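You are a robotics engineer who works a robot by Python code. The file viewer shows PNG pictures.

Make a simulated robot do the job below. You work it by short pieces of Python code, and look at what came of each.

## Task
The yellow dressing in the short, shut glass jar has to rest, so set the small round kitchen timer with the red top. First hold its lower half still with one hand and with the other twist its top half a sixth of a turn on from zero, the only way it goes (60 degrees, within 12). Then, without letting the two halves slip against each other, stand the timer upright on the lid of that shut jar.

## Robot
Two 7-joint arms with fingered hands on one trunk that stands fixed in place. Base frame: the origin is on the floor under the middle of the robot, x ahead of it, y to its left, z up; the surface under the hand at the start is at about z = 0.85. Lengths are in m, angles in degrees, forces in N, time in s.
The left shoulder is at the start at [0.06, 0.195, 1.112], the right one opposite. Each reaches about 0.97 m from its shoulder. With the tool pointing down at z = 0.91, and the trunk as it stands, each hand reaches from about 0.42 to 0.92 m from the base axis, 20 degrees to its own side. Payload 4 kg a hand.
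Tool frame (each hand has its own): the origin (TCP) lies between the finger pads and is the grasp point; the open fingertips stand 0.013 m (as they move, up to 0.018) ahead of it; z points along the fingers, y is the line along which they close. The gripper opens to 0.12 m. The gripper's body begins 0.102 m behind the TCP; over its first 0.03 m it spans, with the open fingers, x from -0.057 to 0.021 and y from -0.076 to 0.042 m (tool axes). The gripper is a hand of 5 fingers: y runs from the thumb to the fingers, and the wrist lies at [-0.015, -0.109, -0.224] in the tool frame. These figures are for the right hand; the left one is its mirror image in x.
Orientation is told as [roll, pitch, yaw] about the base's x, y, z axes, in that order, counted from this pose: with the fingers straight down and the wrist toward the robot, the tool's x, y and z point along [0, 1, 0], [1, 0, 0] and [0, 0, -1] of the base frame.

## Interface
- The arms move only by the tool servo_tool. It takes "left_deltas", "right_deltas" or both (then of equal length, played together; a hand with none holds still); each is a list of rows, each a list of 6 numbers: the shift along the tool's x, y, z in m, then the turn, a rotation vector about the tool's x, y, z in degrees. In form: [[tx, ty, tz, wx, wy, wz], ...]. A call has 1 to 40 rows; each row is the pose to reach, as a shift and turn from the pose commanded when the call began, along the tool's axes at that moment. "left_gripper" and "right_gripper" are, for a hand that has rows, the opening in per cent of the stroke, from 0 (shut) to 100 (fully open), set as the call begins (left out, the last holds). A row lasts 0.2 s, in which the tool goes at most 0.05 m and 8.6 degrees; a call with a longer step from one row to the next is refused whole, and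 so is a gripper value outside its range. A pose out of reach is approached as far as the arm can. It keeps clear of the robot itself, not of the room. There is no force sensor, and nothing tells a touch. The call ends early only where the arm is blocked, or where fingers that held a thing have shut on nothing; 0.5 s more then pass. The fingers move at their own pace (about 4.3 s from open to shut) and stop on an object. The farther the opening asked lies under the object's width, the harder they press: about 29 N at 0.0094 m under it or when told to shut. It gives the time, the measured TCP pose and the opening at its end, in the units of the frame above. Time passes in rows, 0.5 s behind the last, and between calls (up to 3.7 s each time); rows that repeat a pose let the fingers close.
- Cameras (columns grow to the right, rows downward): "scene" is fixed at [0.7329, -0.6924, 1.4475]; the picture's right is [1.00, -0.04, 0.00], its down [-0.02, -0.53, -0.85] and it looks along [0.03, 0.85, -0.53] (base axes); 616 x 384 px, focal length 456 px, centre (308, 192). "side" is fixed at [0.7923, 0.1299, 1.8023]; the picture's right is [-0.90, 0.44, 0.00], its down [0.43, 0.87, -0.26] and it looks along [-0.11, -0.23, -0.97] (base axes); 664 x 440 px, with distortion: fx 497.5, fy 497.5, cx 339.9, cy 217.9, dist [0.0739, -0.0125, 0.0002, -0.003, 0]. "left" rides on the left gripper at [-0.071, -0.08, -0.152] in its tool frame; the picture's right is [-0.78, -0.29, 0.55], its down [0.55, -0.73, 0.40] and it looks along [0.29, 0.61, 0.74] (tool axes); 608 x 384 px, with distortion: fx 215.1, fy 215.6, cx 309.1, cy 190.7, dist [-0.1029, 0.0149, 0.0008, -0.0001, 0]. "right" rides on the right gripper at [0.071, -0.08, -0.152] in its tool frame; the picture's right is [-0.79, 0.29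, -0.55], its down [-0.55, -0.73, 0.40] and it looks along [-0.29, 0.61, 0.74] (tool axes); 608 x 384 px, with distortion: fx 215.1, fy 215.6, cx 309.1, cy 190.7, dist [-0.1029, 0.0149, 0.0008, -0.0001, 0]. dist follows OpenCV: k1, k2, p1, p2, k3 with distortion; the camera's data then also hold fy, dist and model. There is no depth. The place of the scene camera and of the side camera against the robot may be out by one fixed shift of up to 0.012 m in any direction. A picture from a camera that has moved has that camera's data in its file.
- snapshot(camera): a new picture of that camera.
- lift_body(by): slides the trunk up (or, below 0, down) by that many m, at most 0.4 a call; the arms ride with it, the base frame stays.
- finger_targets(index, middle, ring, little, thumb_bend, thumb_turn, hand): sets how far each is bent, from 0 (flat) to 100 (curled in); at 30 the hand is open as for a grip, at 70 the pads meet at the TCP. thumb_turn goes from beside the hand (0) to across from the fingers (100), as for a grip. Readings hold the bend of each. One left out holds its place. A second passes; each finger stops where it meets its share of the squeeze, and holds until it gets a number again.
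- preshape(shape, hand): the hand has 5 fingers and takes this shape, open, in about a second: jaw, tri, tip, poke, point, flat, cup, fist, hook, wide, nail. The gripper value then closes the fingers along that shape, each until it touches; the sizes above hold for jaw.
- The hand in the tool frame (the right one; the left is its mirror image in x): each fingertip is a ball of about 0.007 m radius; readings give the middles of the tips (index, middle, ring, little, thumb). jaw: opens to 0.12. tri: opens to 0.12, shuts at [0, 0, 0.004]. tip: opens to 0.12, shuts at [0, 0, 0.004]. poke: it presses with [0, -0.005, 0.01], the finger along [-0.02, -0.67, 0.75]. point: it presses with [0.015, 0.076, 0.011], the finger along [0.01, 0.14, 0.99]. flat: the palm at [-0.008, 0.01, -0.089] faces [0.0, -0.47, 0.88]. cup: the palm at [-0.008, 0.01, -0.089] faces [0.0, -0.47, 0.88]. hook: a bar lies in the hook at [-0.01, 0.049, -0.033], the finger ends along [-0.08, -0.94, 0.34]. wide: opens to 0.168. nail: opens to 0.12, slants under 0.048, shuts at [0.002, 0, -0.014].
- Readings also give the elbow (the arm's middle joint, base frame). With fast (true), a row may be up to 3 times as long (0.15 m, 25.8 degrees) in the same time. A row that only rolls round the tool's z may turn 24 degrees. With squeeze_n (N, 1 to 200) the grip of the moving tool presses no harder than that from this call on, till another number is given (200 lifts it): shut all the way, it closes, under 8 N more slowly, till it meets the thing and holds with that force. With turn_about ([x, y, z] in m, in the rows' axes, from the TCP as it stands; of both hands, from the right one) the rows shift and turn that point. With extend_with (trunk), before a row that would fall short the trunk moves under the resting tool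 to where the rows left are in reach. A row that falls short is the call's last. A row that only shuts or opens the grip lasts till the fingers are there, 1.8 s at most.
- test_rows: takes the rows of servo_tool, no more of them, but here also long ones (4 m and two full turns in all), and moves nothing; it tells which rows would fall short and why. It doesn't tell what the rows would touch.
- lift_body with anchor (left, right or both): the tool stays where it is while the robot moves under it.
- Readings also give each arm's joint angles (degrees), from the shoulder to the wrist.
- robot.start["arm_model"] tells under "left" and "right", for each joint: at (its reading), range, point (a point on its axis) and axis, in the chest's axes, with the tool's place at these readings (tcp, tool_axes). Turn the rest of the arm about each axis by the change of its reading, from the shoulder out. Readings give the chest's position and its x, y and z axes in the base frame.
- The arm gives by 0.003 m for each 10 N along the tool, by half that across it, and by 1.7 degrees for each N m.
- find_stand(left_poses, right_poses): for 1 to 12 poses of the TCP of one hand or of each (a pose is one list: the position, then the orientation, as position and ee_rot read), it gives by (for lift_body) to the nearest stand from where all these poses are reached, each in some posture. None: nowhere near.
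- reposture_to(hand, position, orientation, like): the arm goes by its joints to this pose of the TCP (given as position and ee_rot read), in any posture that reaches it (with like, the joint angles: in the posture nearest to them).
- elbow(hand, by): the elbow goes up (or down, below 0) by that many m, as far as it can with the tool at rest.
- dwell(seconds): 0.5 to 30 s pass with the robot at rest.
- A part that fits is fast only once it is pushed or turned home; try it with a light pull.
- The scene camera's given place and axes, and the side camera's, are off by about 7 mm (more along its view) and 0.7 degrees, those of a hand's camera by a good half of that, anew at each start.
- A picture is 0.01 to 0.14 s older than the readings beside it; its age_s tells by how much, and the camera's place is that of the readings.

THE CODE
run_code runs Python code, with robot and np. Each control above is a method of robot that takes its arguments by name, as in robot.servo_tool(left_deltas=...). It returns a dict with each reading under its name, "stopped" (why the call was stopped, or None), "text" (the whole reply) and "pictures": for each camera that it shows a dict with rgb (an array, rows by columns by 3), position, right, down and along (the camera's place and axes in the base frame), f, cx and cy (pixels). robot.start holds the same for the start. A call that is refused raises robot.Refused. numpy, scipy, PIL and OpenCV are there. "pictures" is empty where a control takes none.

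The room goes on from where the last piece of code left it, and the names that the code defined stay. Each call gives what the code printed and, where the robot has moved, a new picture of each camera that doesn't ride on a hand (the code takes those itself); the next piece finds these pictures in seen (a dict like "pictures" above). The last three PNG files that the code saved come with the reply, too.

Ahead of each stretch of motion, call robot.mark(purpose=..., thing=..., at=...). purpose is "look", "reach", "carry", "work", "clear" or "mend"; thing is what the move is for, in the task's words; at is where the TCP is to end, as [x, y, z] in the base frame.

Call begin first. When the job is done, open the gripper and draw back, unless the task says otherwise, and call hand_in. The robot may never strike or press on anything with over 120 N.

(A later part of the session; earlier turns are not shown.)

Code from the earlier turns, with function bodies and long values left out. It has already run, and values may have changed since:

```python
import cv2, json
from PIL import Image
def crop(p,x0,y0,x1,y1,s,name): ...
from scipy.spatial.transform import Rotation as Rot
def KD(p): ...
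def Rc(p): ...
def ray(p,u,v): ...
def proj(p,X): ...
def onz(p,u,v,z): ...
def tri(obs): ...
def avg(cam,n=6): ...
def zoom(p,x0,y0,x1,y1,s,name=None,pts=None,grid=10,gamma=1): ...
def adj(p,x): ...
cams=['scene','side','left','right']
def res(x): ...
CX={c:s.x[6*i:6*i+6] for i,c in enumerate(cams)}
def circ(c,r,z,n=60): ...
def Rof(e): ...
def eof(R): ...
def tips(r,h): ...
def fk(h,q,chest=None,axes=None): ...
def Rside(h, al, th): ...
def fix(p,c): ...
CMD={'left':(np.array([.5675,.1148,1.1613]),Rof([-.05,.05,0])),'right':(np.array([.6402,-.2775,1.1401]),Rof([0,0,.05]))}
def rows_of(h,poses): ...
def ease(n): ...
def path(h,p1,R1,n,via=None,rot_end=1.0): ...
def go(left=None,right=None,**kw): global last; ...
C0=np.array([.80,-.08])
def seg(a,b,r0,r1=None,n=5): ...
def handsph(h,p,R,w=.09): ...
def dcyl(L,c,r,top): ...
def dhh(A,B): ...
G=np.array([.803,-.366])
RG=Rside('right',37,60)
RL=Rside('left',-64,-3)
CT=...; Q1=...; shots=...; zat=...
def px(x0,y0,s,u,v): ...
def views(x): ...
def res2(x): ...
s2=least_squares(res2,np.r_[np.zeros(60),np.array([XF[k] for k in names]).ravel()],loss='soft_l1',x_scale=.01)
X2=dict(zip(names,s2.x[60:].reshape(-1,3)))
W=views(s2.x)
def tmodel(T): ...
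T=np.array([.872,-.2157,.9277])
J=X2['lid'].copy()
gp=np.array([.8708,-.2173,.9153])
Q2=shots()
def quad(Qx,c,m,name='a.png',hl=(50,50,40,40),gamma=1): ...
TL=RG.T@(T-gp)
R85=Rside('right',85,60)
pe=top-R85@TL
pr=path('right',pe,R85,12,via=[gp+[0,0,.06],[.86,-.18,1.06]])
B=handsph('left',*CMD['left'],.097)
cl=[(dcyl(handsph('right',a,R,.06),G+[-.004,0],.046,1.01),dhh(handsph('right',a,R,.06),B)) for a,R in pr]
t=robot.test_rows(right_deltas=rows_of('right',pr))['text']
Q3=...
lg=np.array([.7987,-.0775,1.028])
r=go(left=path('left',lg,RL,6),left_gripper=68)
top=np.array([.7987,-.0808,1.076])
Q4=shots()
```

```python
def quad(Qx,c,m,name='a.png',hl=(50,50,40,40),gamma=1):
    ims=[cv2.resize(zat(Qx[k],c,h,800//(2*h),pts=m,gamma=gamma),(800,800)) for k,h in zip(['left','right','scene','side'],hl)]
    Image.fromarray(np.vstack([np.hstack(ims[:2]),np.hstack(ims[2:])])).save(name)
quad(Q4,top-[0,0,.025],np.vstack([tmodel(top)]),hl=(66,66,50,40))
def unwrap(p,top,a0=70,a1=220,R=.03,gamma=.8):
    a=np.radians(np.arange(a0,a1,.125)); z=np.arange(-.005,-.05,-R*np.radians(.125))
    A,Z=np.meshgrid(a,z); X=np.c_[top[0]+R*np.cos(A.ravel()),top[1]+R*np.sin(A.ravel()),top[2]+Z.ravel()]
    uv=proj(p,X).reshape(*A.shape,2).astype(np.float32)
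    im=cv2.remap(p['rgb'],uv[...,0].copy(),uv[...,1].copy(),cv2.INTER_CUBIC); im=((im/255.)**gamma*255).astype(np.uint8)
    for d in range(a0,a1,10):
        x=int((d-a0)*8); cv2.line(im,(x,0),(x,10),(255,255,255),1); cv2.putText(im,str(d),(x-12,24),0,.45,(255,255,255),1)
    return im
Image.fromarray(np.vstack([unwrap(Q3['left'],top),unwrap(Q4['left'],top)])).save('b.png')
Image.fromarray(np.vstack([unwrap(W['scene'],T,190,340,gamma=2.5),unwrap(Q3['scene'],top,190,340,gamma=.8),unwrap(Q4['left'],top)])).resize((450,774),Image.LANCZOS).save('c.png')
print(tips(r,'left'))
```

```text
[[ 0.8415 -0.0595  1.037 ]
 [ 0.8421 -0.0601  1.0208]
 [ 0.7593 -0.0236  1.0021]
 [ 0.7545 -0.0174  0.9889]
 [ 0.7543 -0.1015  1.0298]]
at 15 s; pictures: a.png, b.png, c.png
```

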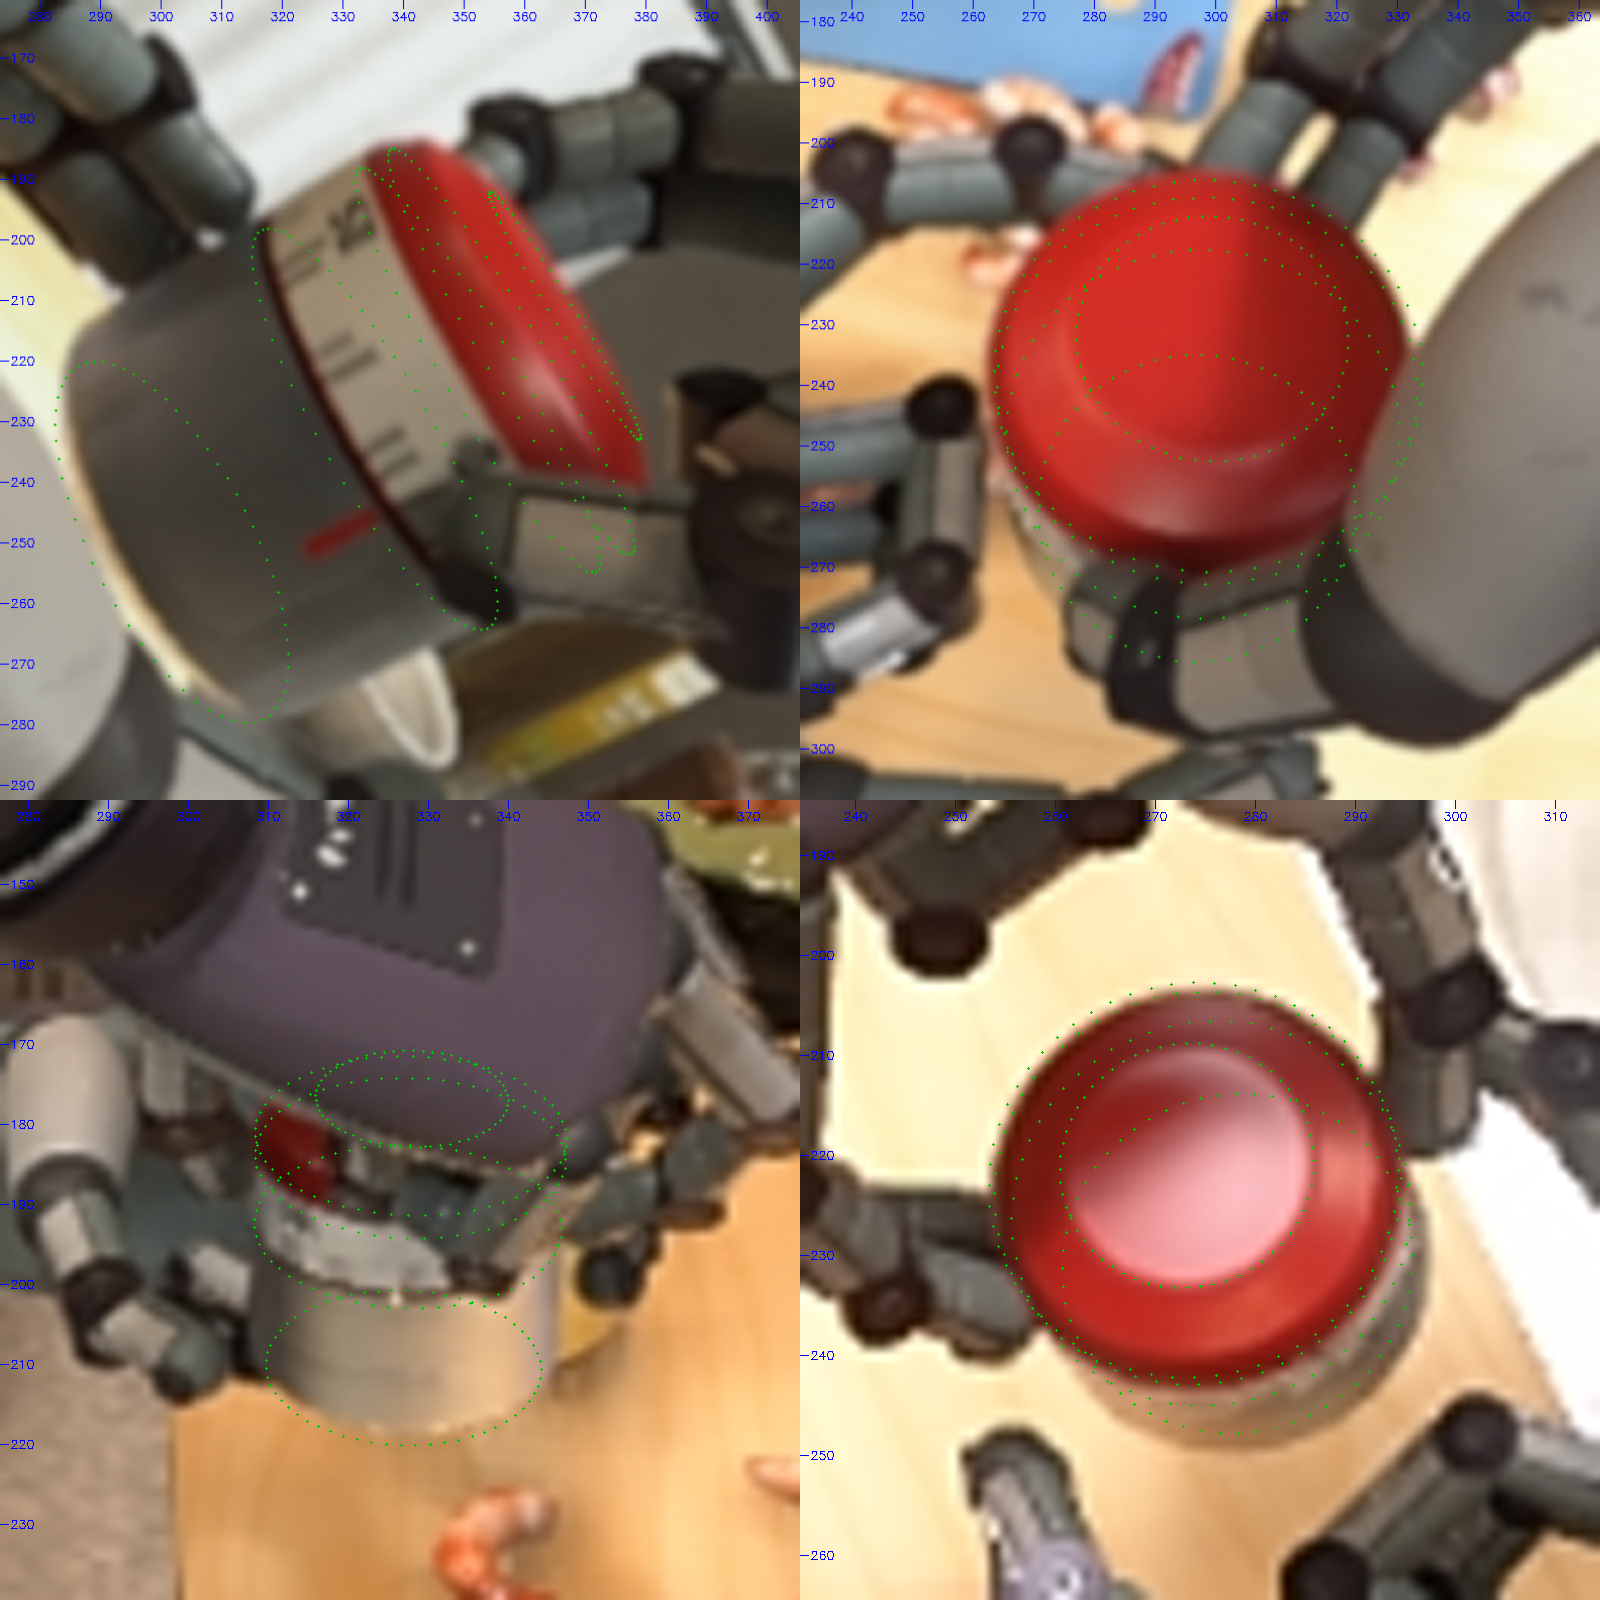

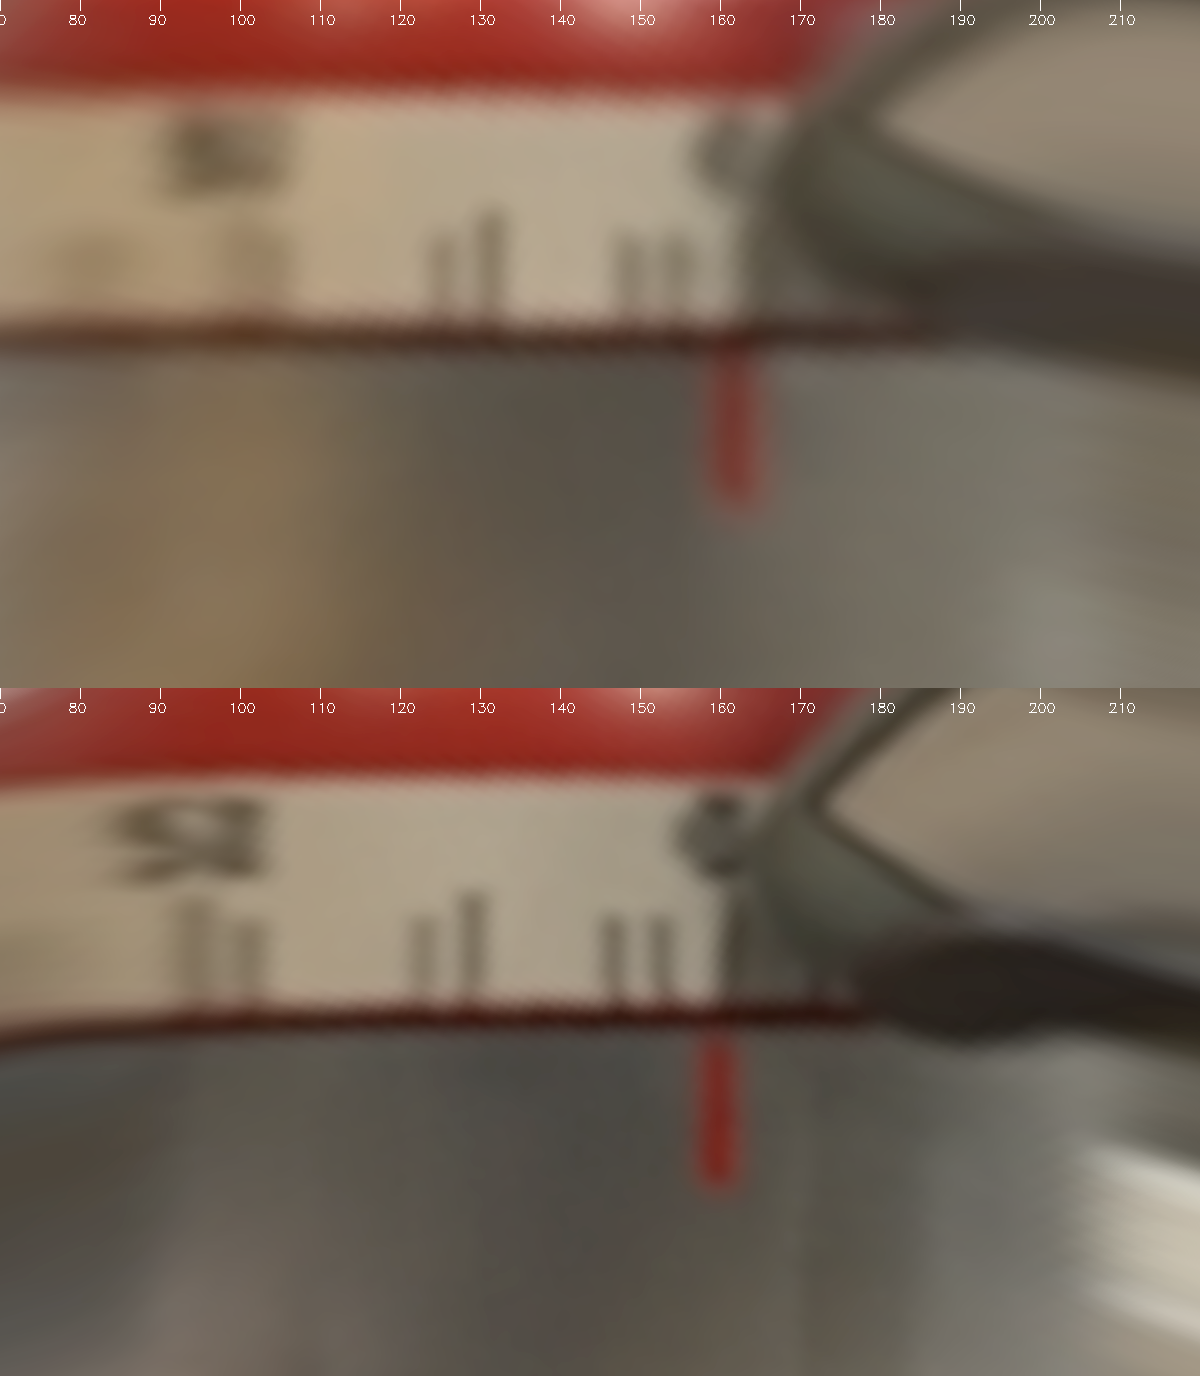

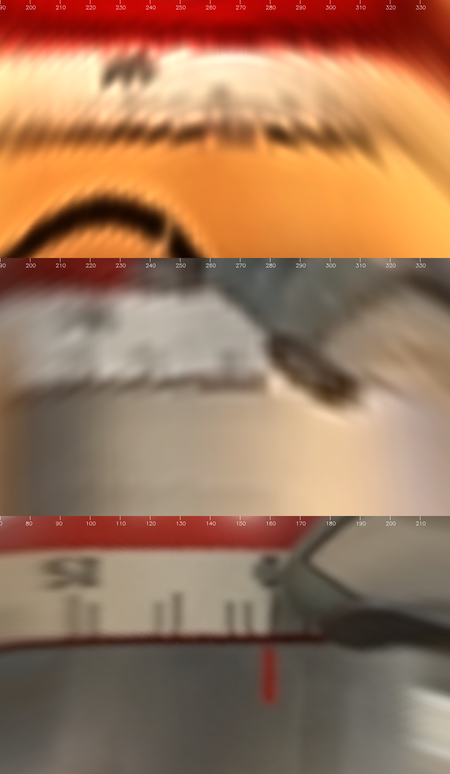

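```python
r=go(left=[(lg,RL)],left_gripper=0,squeeze_n=20)
print(r['left_fingertips'],r['right_fingertips']); print(tips(r,'left'),tips(r,'right'))
Q5=shots(); r5=r
quad(Q5,top-[0,0,.025],np.vstack([tmodel(top)]),hl=(66,66,50,40))
Image.fromarray(np.vstack([unwrap(Q4['left'],top),unwrap(Q5['left'],top)])).resize((600,688),Image.LANCZOS).save('b.png')
```

```text
stopped None t 17.3 chest [0.0031, -0.0004, 1.1113]
left [0.7977, -0.077, 1.0281] [-93.1, 0.1, 26.1] err [-0.001   0.0005  0.0001] [-0.13  0.05  0.1 ] w 0.0549 [-4.7, 59.6, 13.3, 91.9, -16.4, -52.5, 70.6] [0.3794, 0.2097, 1.2644]
right [0.7989, -0.0835, 1.0645] [30.1, -0.1, -5.2] err [-0.0015 -0.0015  0.0009] [ 0.09 -0.11 -0.2 ] w 0.0526 [4.0, 43.4, 22.6, 74.8, -34.6, 26.8, 41.1] [0.3248, -0.2789, 1.3269]
[[-0.0091, 0.0346, 0.0038], [0.009, 0.034, 0.0046], [0.0242, -0.0082, -0.076], [0.0364, -0.0095, -0.0814], [0.0, -0.0359, 0.0046]] [[0.0084, 0.0323, 0.0048], [-0.0089, 0.0329, 0.0049], [-0.0242, -0.0059, -0.078], [-0.0378, -0.0069, -0.0837], [0.0011, -0.0365, 0.0038]]
[[ 0.8302 -0.0647  1.0373]
 [ 0.8305 -0.0666  1.0193]
 [ 0.7575 -0.0137  0.9998]
 [ 0.7542 -0.01    0.9874]
 [ 0.7675 -0.0969  1.0284]] [[ 0.8319 -0.0768  1.0646]
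 [ 0.8312 -0.0917  1.0559]
 [ 0.7875 -0.1428  1.1198]
 [ 0.7852 -0.1572  1.1179]
 [ 0.7628 -0.0773  1.0617]]
at 17 s; pictures: scene, side, a.png, b.png
```

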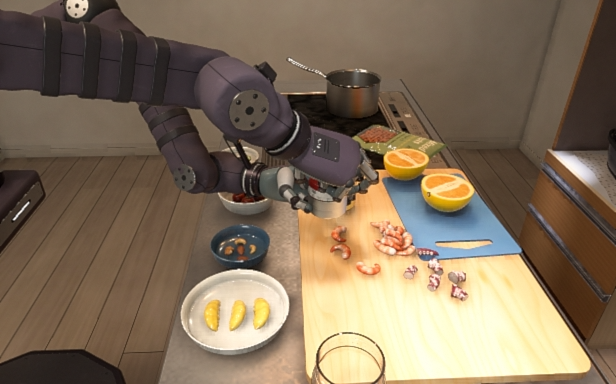

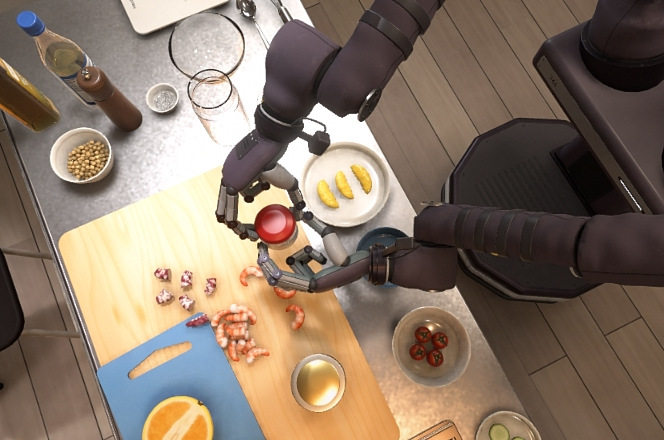

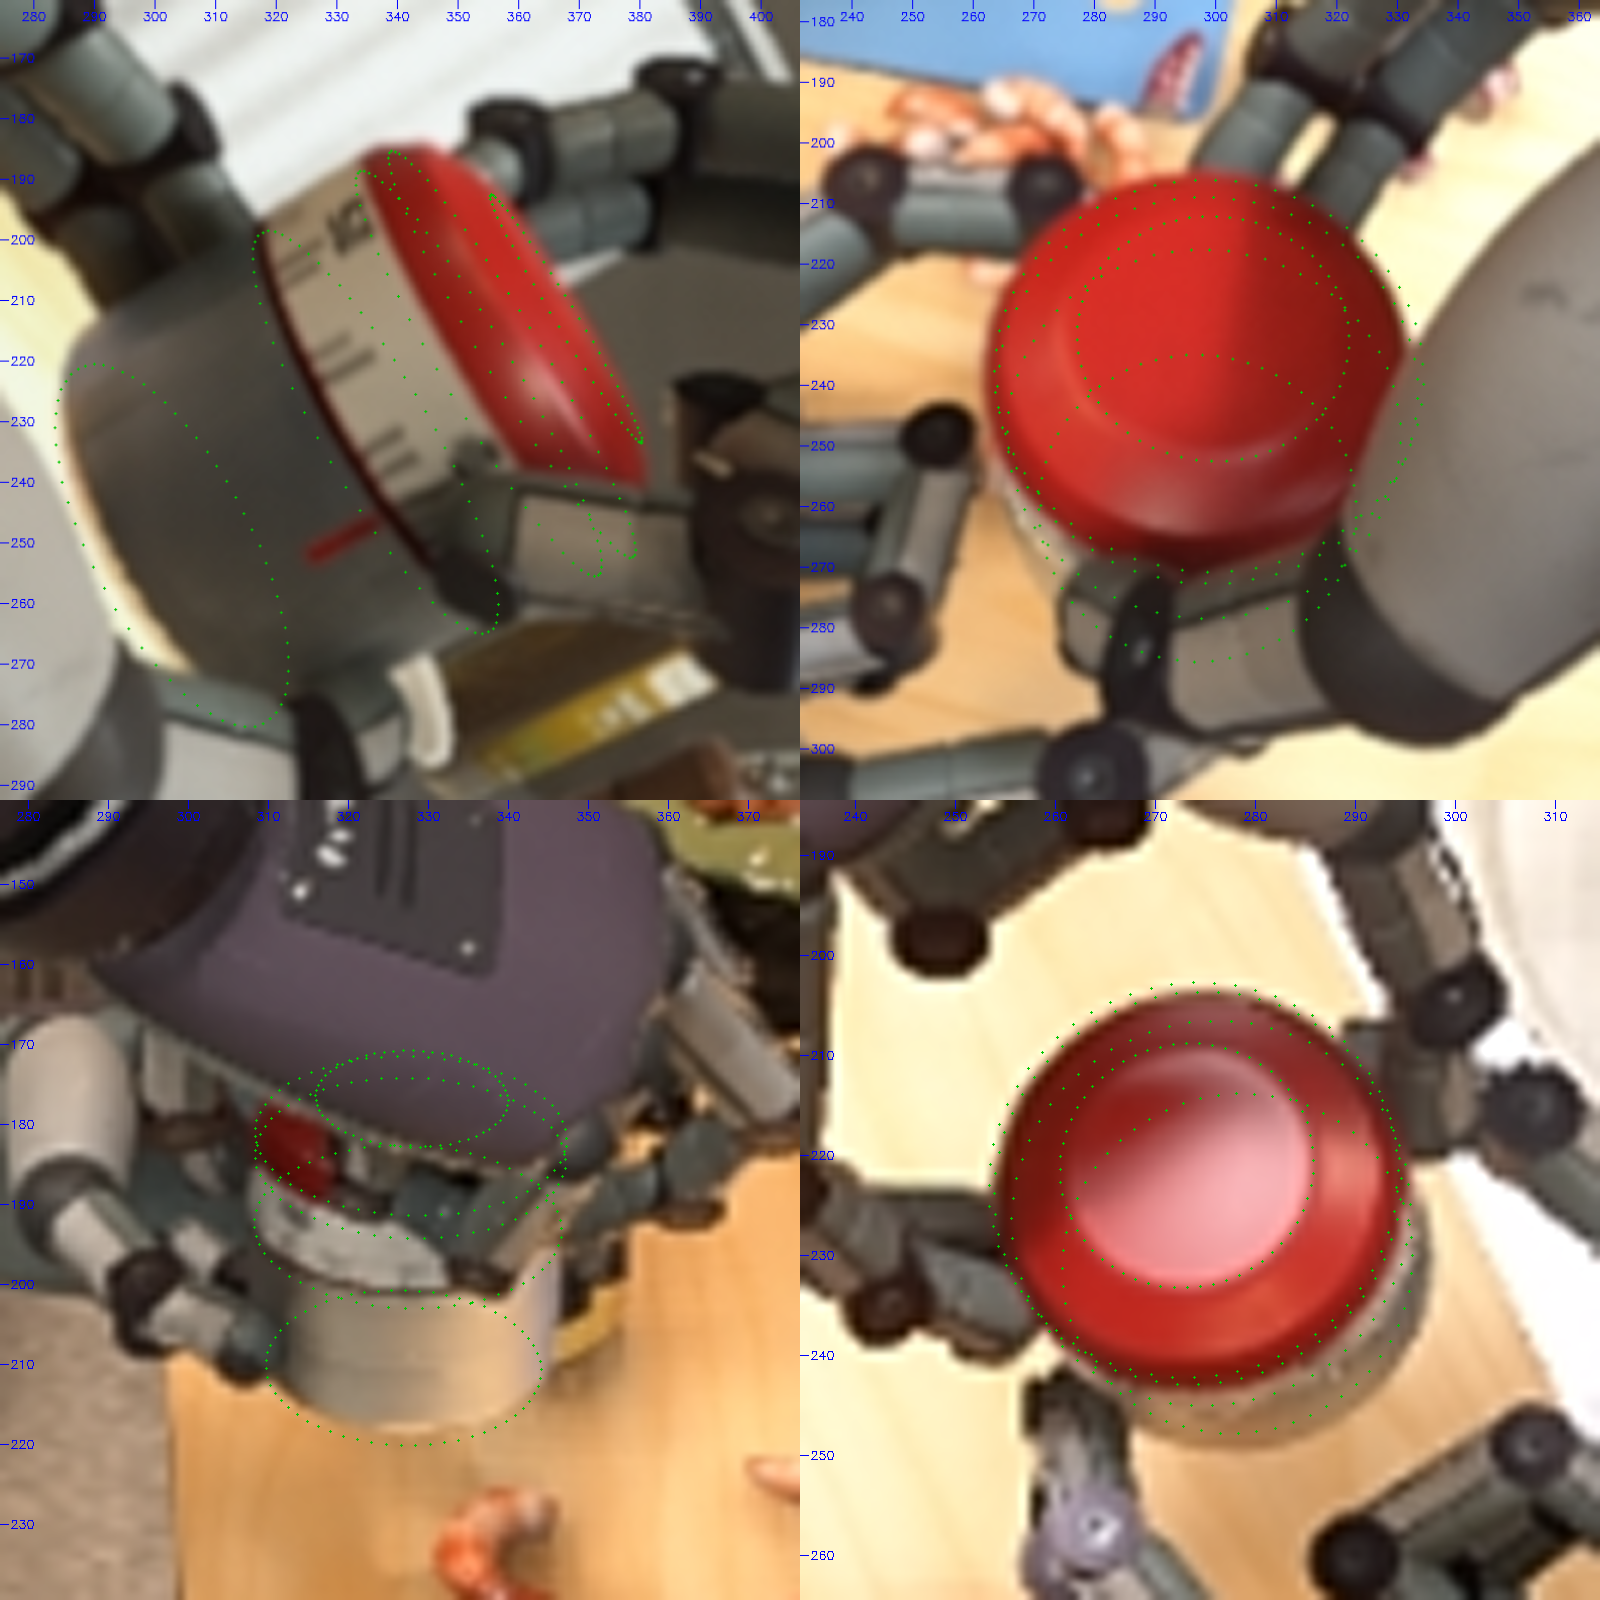

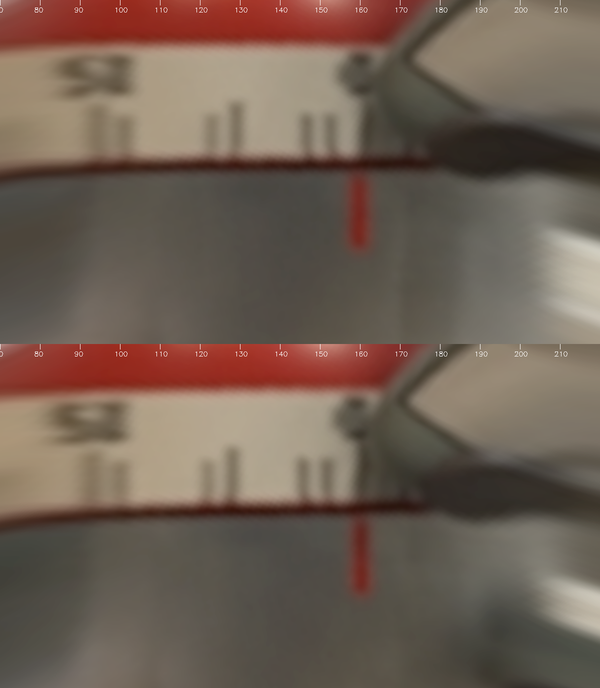

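```python
AX=CMD['right'][0]+[-.001,.0035,0]
def twist(deg,n):
    p0,Ra=CMD['right']; o=[]
    for s in ease(n):
        Rz=Rot.from_euler('z',deg*s,degrees=True).as_matrix(); o.append((AX+Rz@(p0-AX),Rz@Ra))
    return o
pr=twist(-60,13)
t=robot.test_rows(right_deltas=rows_of('right',pr))['text']; print(t)
if 'short' not in t:
    robot.mark(purpose='work',thing='top half of the kitchen timer',at=list(map(float,pr[-1][0])))
    r=go(right=pr)
    print(r['left_fingertips'],r['right_fingertips'])
    Q6=shots(); r6=r
    quad(Q6,top-[0,0,.025],np.vstack([tmodel(top)]),hl=(66,66,50,40))
    Image.fromarray(np.vstack([unwrap(Q5['left'],top),unwrap(Q6['left'],top)])).save('b.png')
```

```text
every row is in reach
right fingertips at the last pose, as now bent (base frame): [[0.819, -0.107, 1.065], [0.805, -0.114, 1.056], [0.739, -0.101, 1.12], [0.725, -0.107, 1.118], [0.783, -0.047, 1.062]]
stopped None t 20.4 chest [0.003, 0.0004, 1.1113]
left [0.7978, -0.0757, 1.0284] [-93.1, 0.1, 26.0] err [-0.0009  0.0018  0.0004] [-0.13  0.05  0.  ] w 0.0547 [-4.7, 59.6, 13.3, 91.8, -16.4, -52.5, 70.6] [0.3794, 0.2097, 1.2644]
right [0.7958, -0.0806, 1.0643] [30.1, 0.0, -65.1] err [-0.0011  0.0005  0.0007] [ 0.04 -0.09 -0.1 ] w 0.0521 [-48.9, 55.7, -44.4, 81.7, -36.0, 33.7, 122.7] [0.281, -0.0571, 1.3518]
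[[-0.0091, 0.0346, 0.0038], [0.0079, 0.0353, 0.0053], [0.0242, -0.0065, -0.0776], [0.0379, -0.0057, -0.0835], [0.0, -0.0359, 0.0046]] [[0.0084, 0.0323, 0.0048], [-0.0089, 0.0329, 0.0049], [-0.0242, -0.0059, -0.078], [-0.0378, -0.0069, -0.0837], [-0.0003, -0.0373, 0.0047]]
at 20 s; pictures: scene, side, a.png, b.png
```

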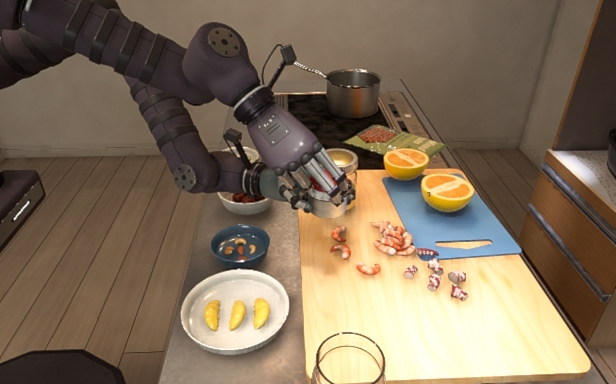

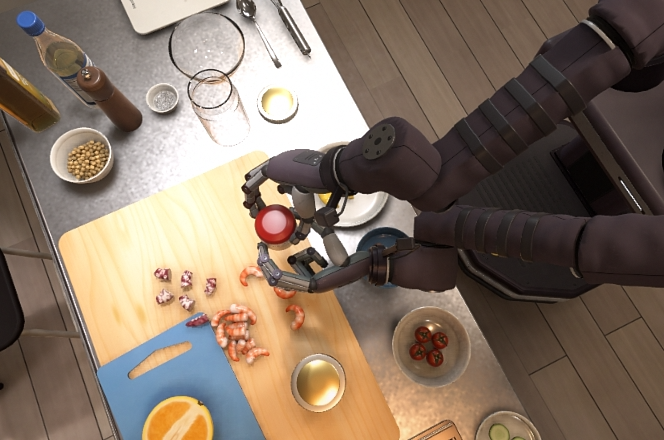

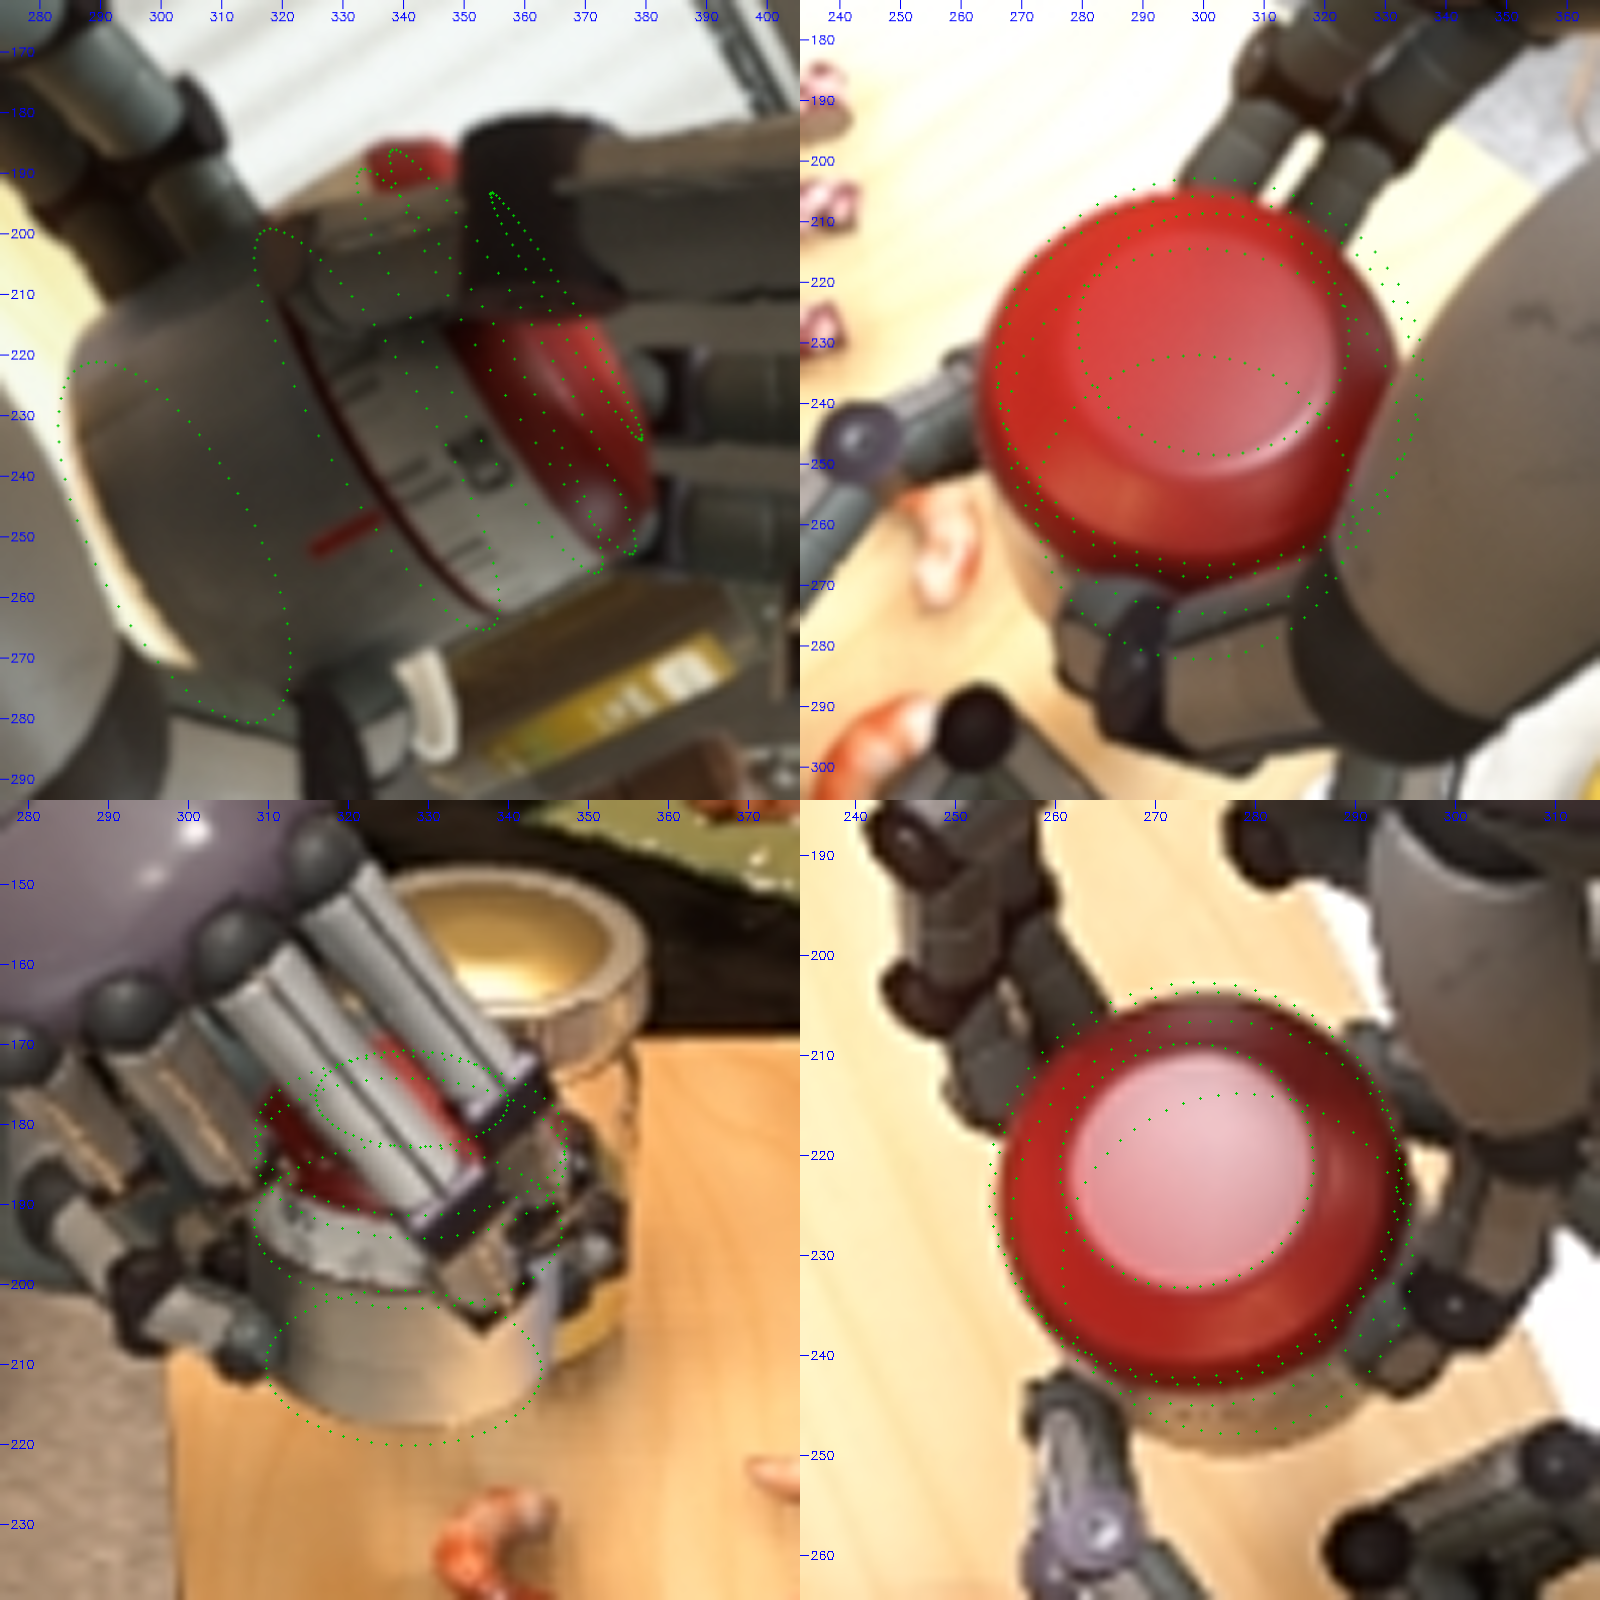

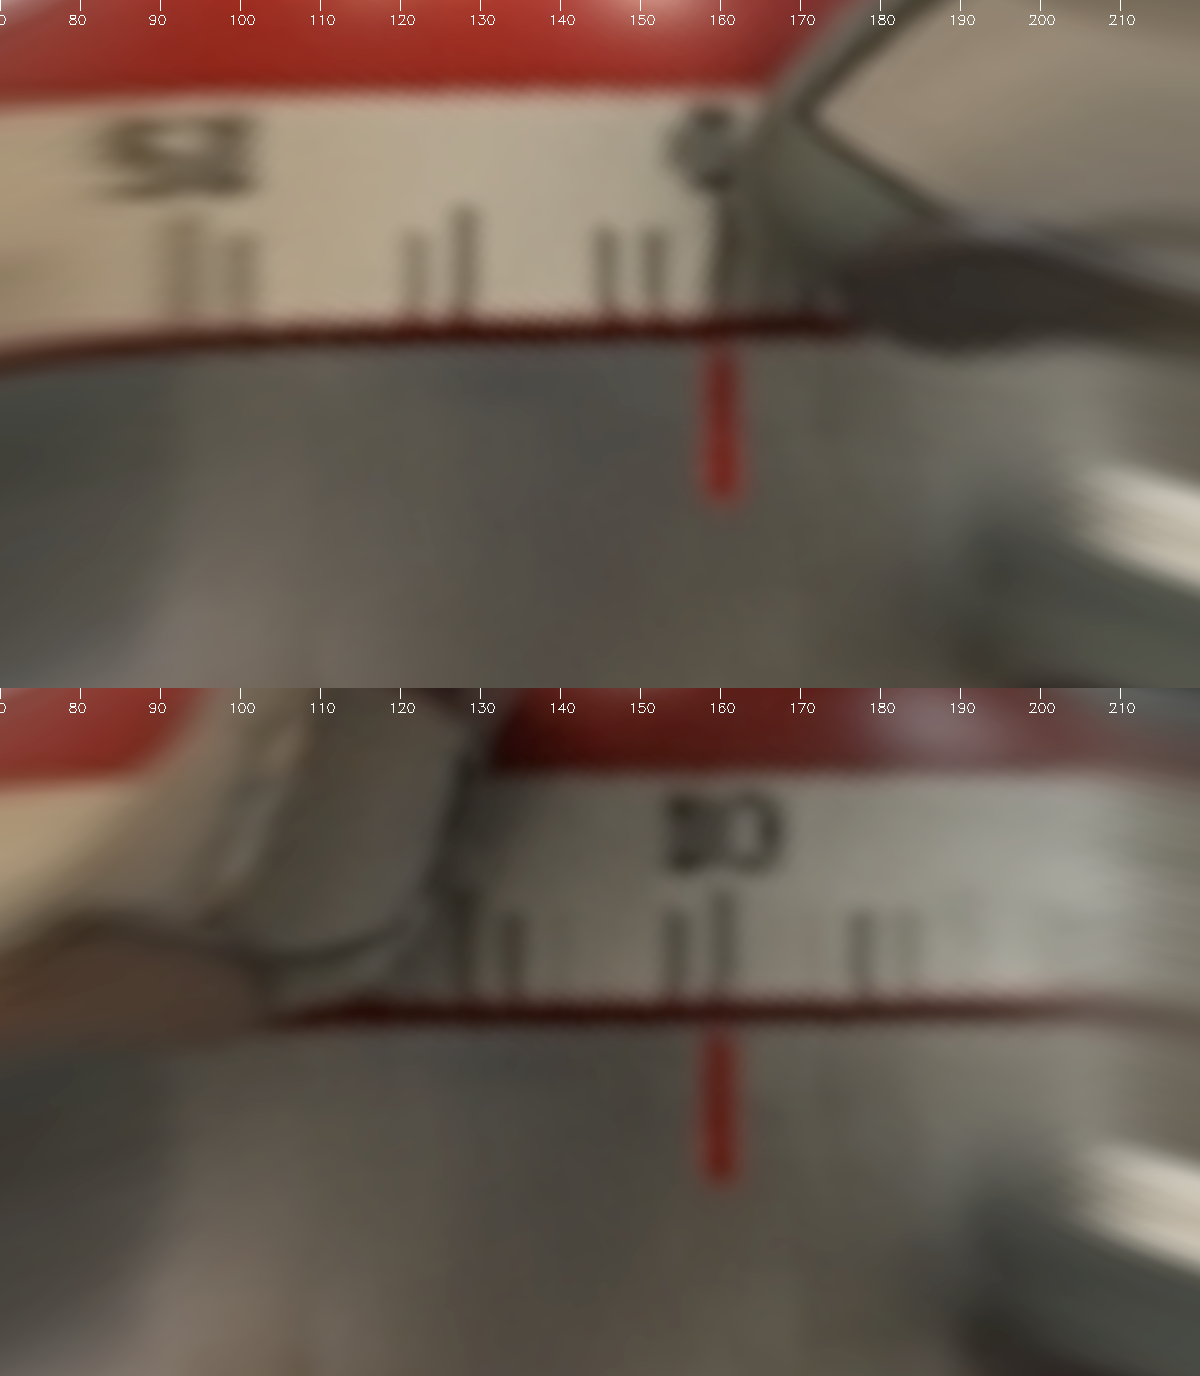

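```python
p0,Ra=CMD['right']
TL=Ra.T@(np.array([.7987,-.0798,1.0765])-p0)
RJ=Rside('right',62,60)
hov=np.r_[J[:2],J[2]+.063+.014]
pe=hov-RJ@TL
LE=np.array([.655,.125,1.025])
pl_=path('left',LE,RL,11,via=[lg+.12*np.array([-.47,.88,0])])
pr=[CMD['right']]*5+path('right',pe,RJ,12,via=[[.835,.10,1.075]])
pl_=pl_+[pl_[-1]]*(len(pr)-len(pl_))
cl=[]
for (a,R),(b,Rb) in zip(pr,pl_):
    A=handsph('right',a,R,.06);B=handsph('left',b,Rb,.095); tt=a+R@TL
    cl.append((dhh(A,B),dcyl(B,J,.045,.987),dcyl(B,tt,.03,tt[2]),tt[2]-.063-J[2]))
print(np.array(cl))
t=robot.test_rows(left_deltas=rows_of('left',pl_),right_deltas=rows_of('right',pr))['text']; print(t)
if 'short' not in t and np.min(cl)>.008:
    robot.mark(purpose='clear',thing='lower half of the kitchen timer',at=list(map(float,LE)))
    r=go(left=[CMD['left']],left_gripper=75)
    if r['left_width']>.08 and r['right_width']>.048:
        robot.mark(purpose='carry',thing='kitchen timer to the lid of the shut jar',at=list(map(float,pe-[0,0,.014])))
        r=go(left=pl_,right=pr)
        Q7=shots(); r7=r
        m=np.vstack([tmodel(hov),circ(J,.042,J[2])])
        quad(Q7,hov-[0,0,.04],m,hl=(50,66,40,40))
        Image.fromarray(unwrap(Q7['left'],hov,110,260)).save('b.png')
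```

```text
[[0.0434 0.0879 0.0121 0.0276]
 [0.0459 0.079  0.0227 0.0276]
 [0.0448 0.0706 0.034  0.0276]
 [0.0533 0.0636 0.0523 0.0276]
 [0.0708 0.0527 0.0756 0.0276]
 [0.0801 0.0473 0.0873 0.0285]
 [0.0864 0.0505 0.0947 0.0296]
 [0.091  0.0574 0.0997 0.0306]
 [0.0948 0.0671 0.1033 0.0311]
 [0.0974 0.0777 0.1056 0.0309]
 [0.0978 0.0856 0.1056 0.0299]
 [0.0911 0.0856 0.0986 0.028 ]
 [0.0883 0.0856 0.0958 0.0253]
 [0.087  0.0856 0.0956 0.0222]
 [0.0858 0.0856 0.096  0.0189]
 [0.0848 0.0856 0.0961 0.016 ]
 [0.0841 0.0856 0.0962 0.014 ]]
every row is in reach
left fingertips at the last pose, as now bent (base frame): [[0.685, 0.137, 1.035], [0.687, 0.136, 1.019], [0.614, 0.192, 0.998], [0.612, 0.197, 0.984], [0.623, 0.106, 1.026]]
right fingertips at the last pose, as now bent (base frame): [[0.874, 0.147, 1.051], [0.866, 0.133, 1.042], [0.806, 0.103, 1.107], [0.798, 0.091, 1.105], [0.808, 0.173, 1.048]]
stopped None t 22.2 chest [0.003, 0.0003, 1.1113]
left [0.7973, -0.0758, 1.0291] [-93.1, 0.1, 26.1] err [-0.0014  0.0017  0.0011] [-0.13  0.05  0.1 ] w 0.0914 [-4.8, 59.7, 13.4, 91.8, -16.3, -52.4, 70.5] [0.3813, 0.2109, 1.2606]
right [0.7958, -0.0808, 1.0639] [30.1, 0.0, -65.3] err [-0.0011  0.0003  0.0003] [ 0.04 -0.09 -0.3 ] w 0.0528 [-48.8, 55.7, -44.4, 81.7, -36.0, 33.8, 122.7] [0.2829, -0.0553, 1.349]
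stopped None t 26.2 chest [0.0032, 0.0019, 1.1112]
left [0.6524, 0.1252, 1.0262] [-93.2, 0.1, 26.1] err [-0.0026  0.0002  0.0012] [-0.22  0.    0.1 ] w 0.0914 [13.6, 38.7, 5.2, 127.6, -37.5, -70.6, 79.5] [0.3048, 0.3318, 1.3271]
right [0.8404, 0.1536, 1.0512] [30.2, 0.0, -28.1] err [-0.0003 -0.0001  0.0012] [ 0.18 -0.09 -0.1 ] w 0.0521 [-35.4, 69.5, -13.2, 46.3, -37.8, 35.8, 89.8] [0.3421, -0.0472, 1.261]
at 26 s; pictures: scene, side, a.png, b.png
```

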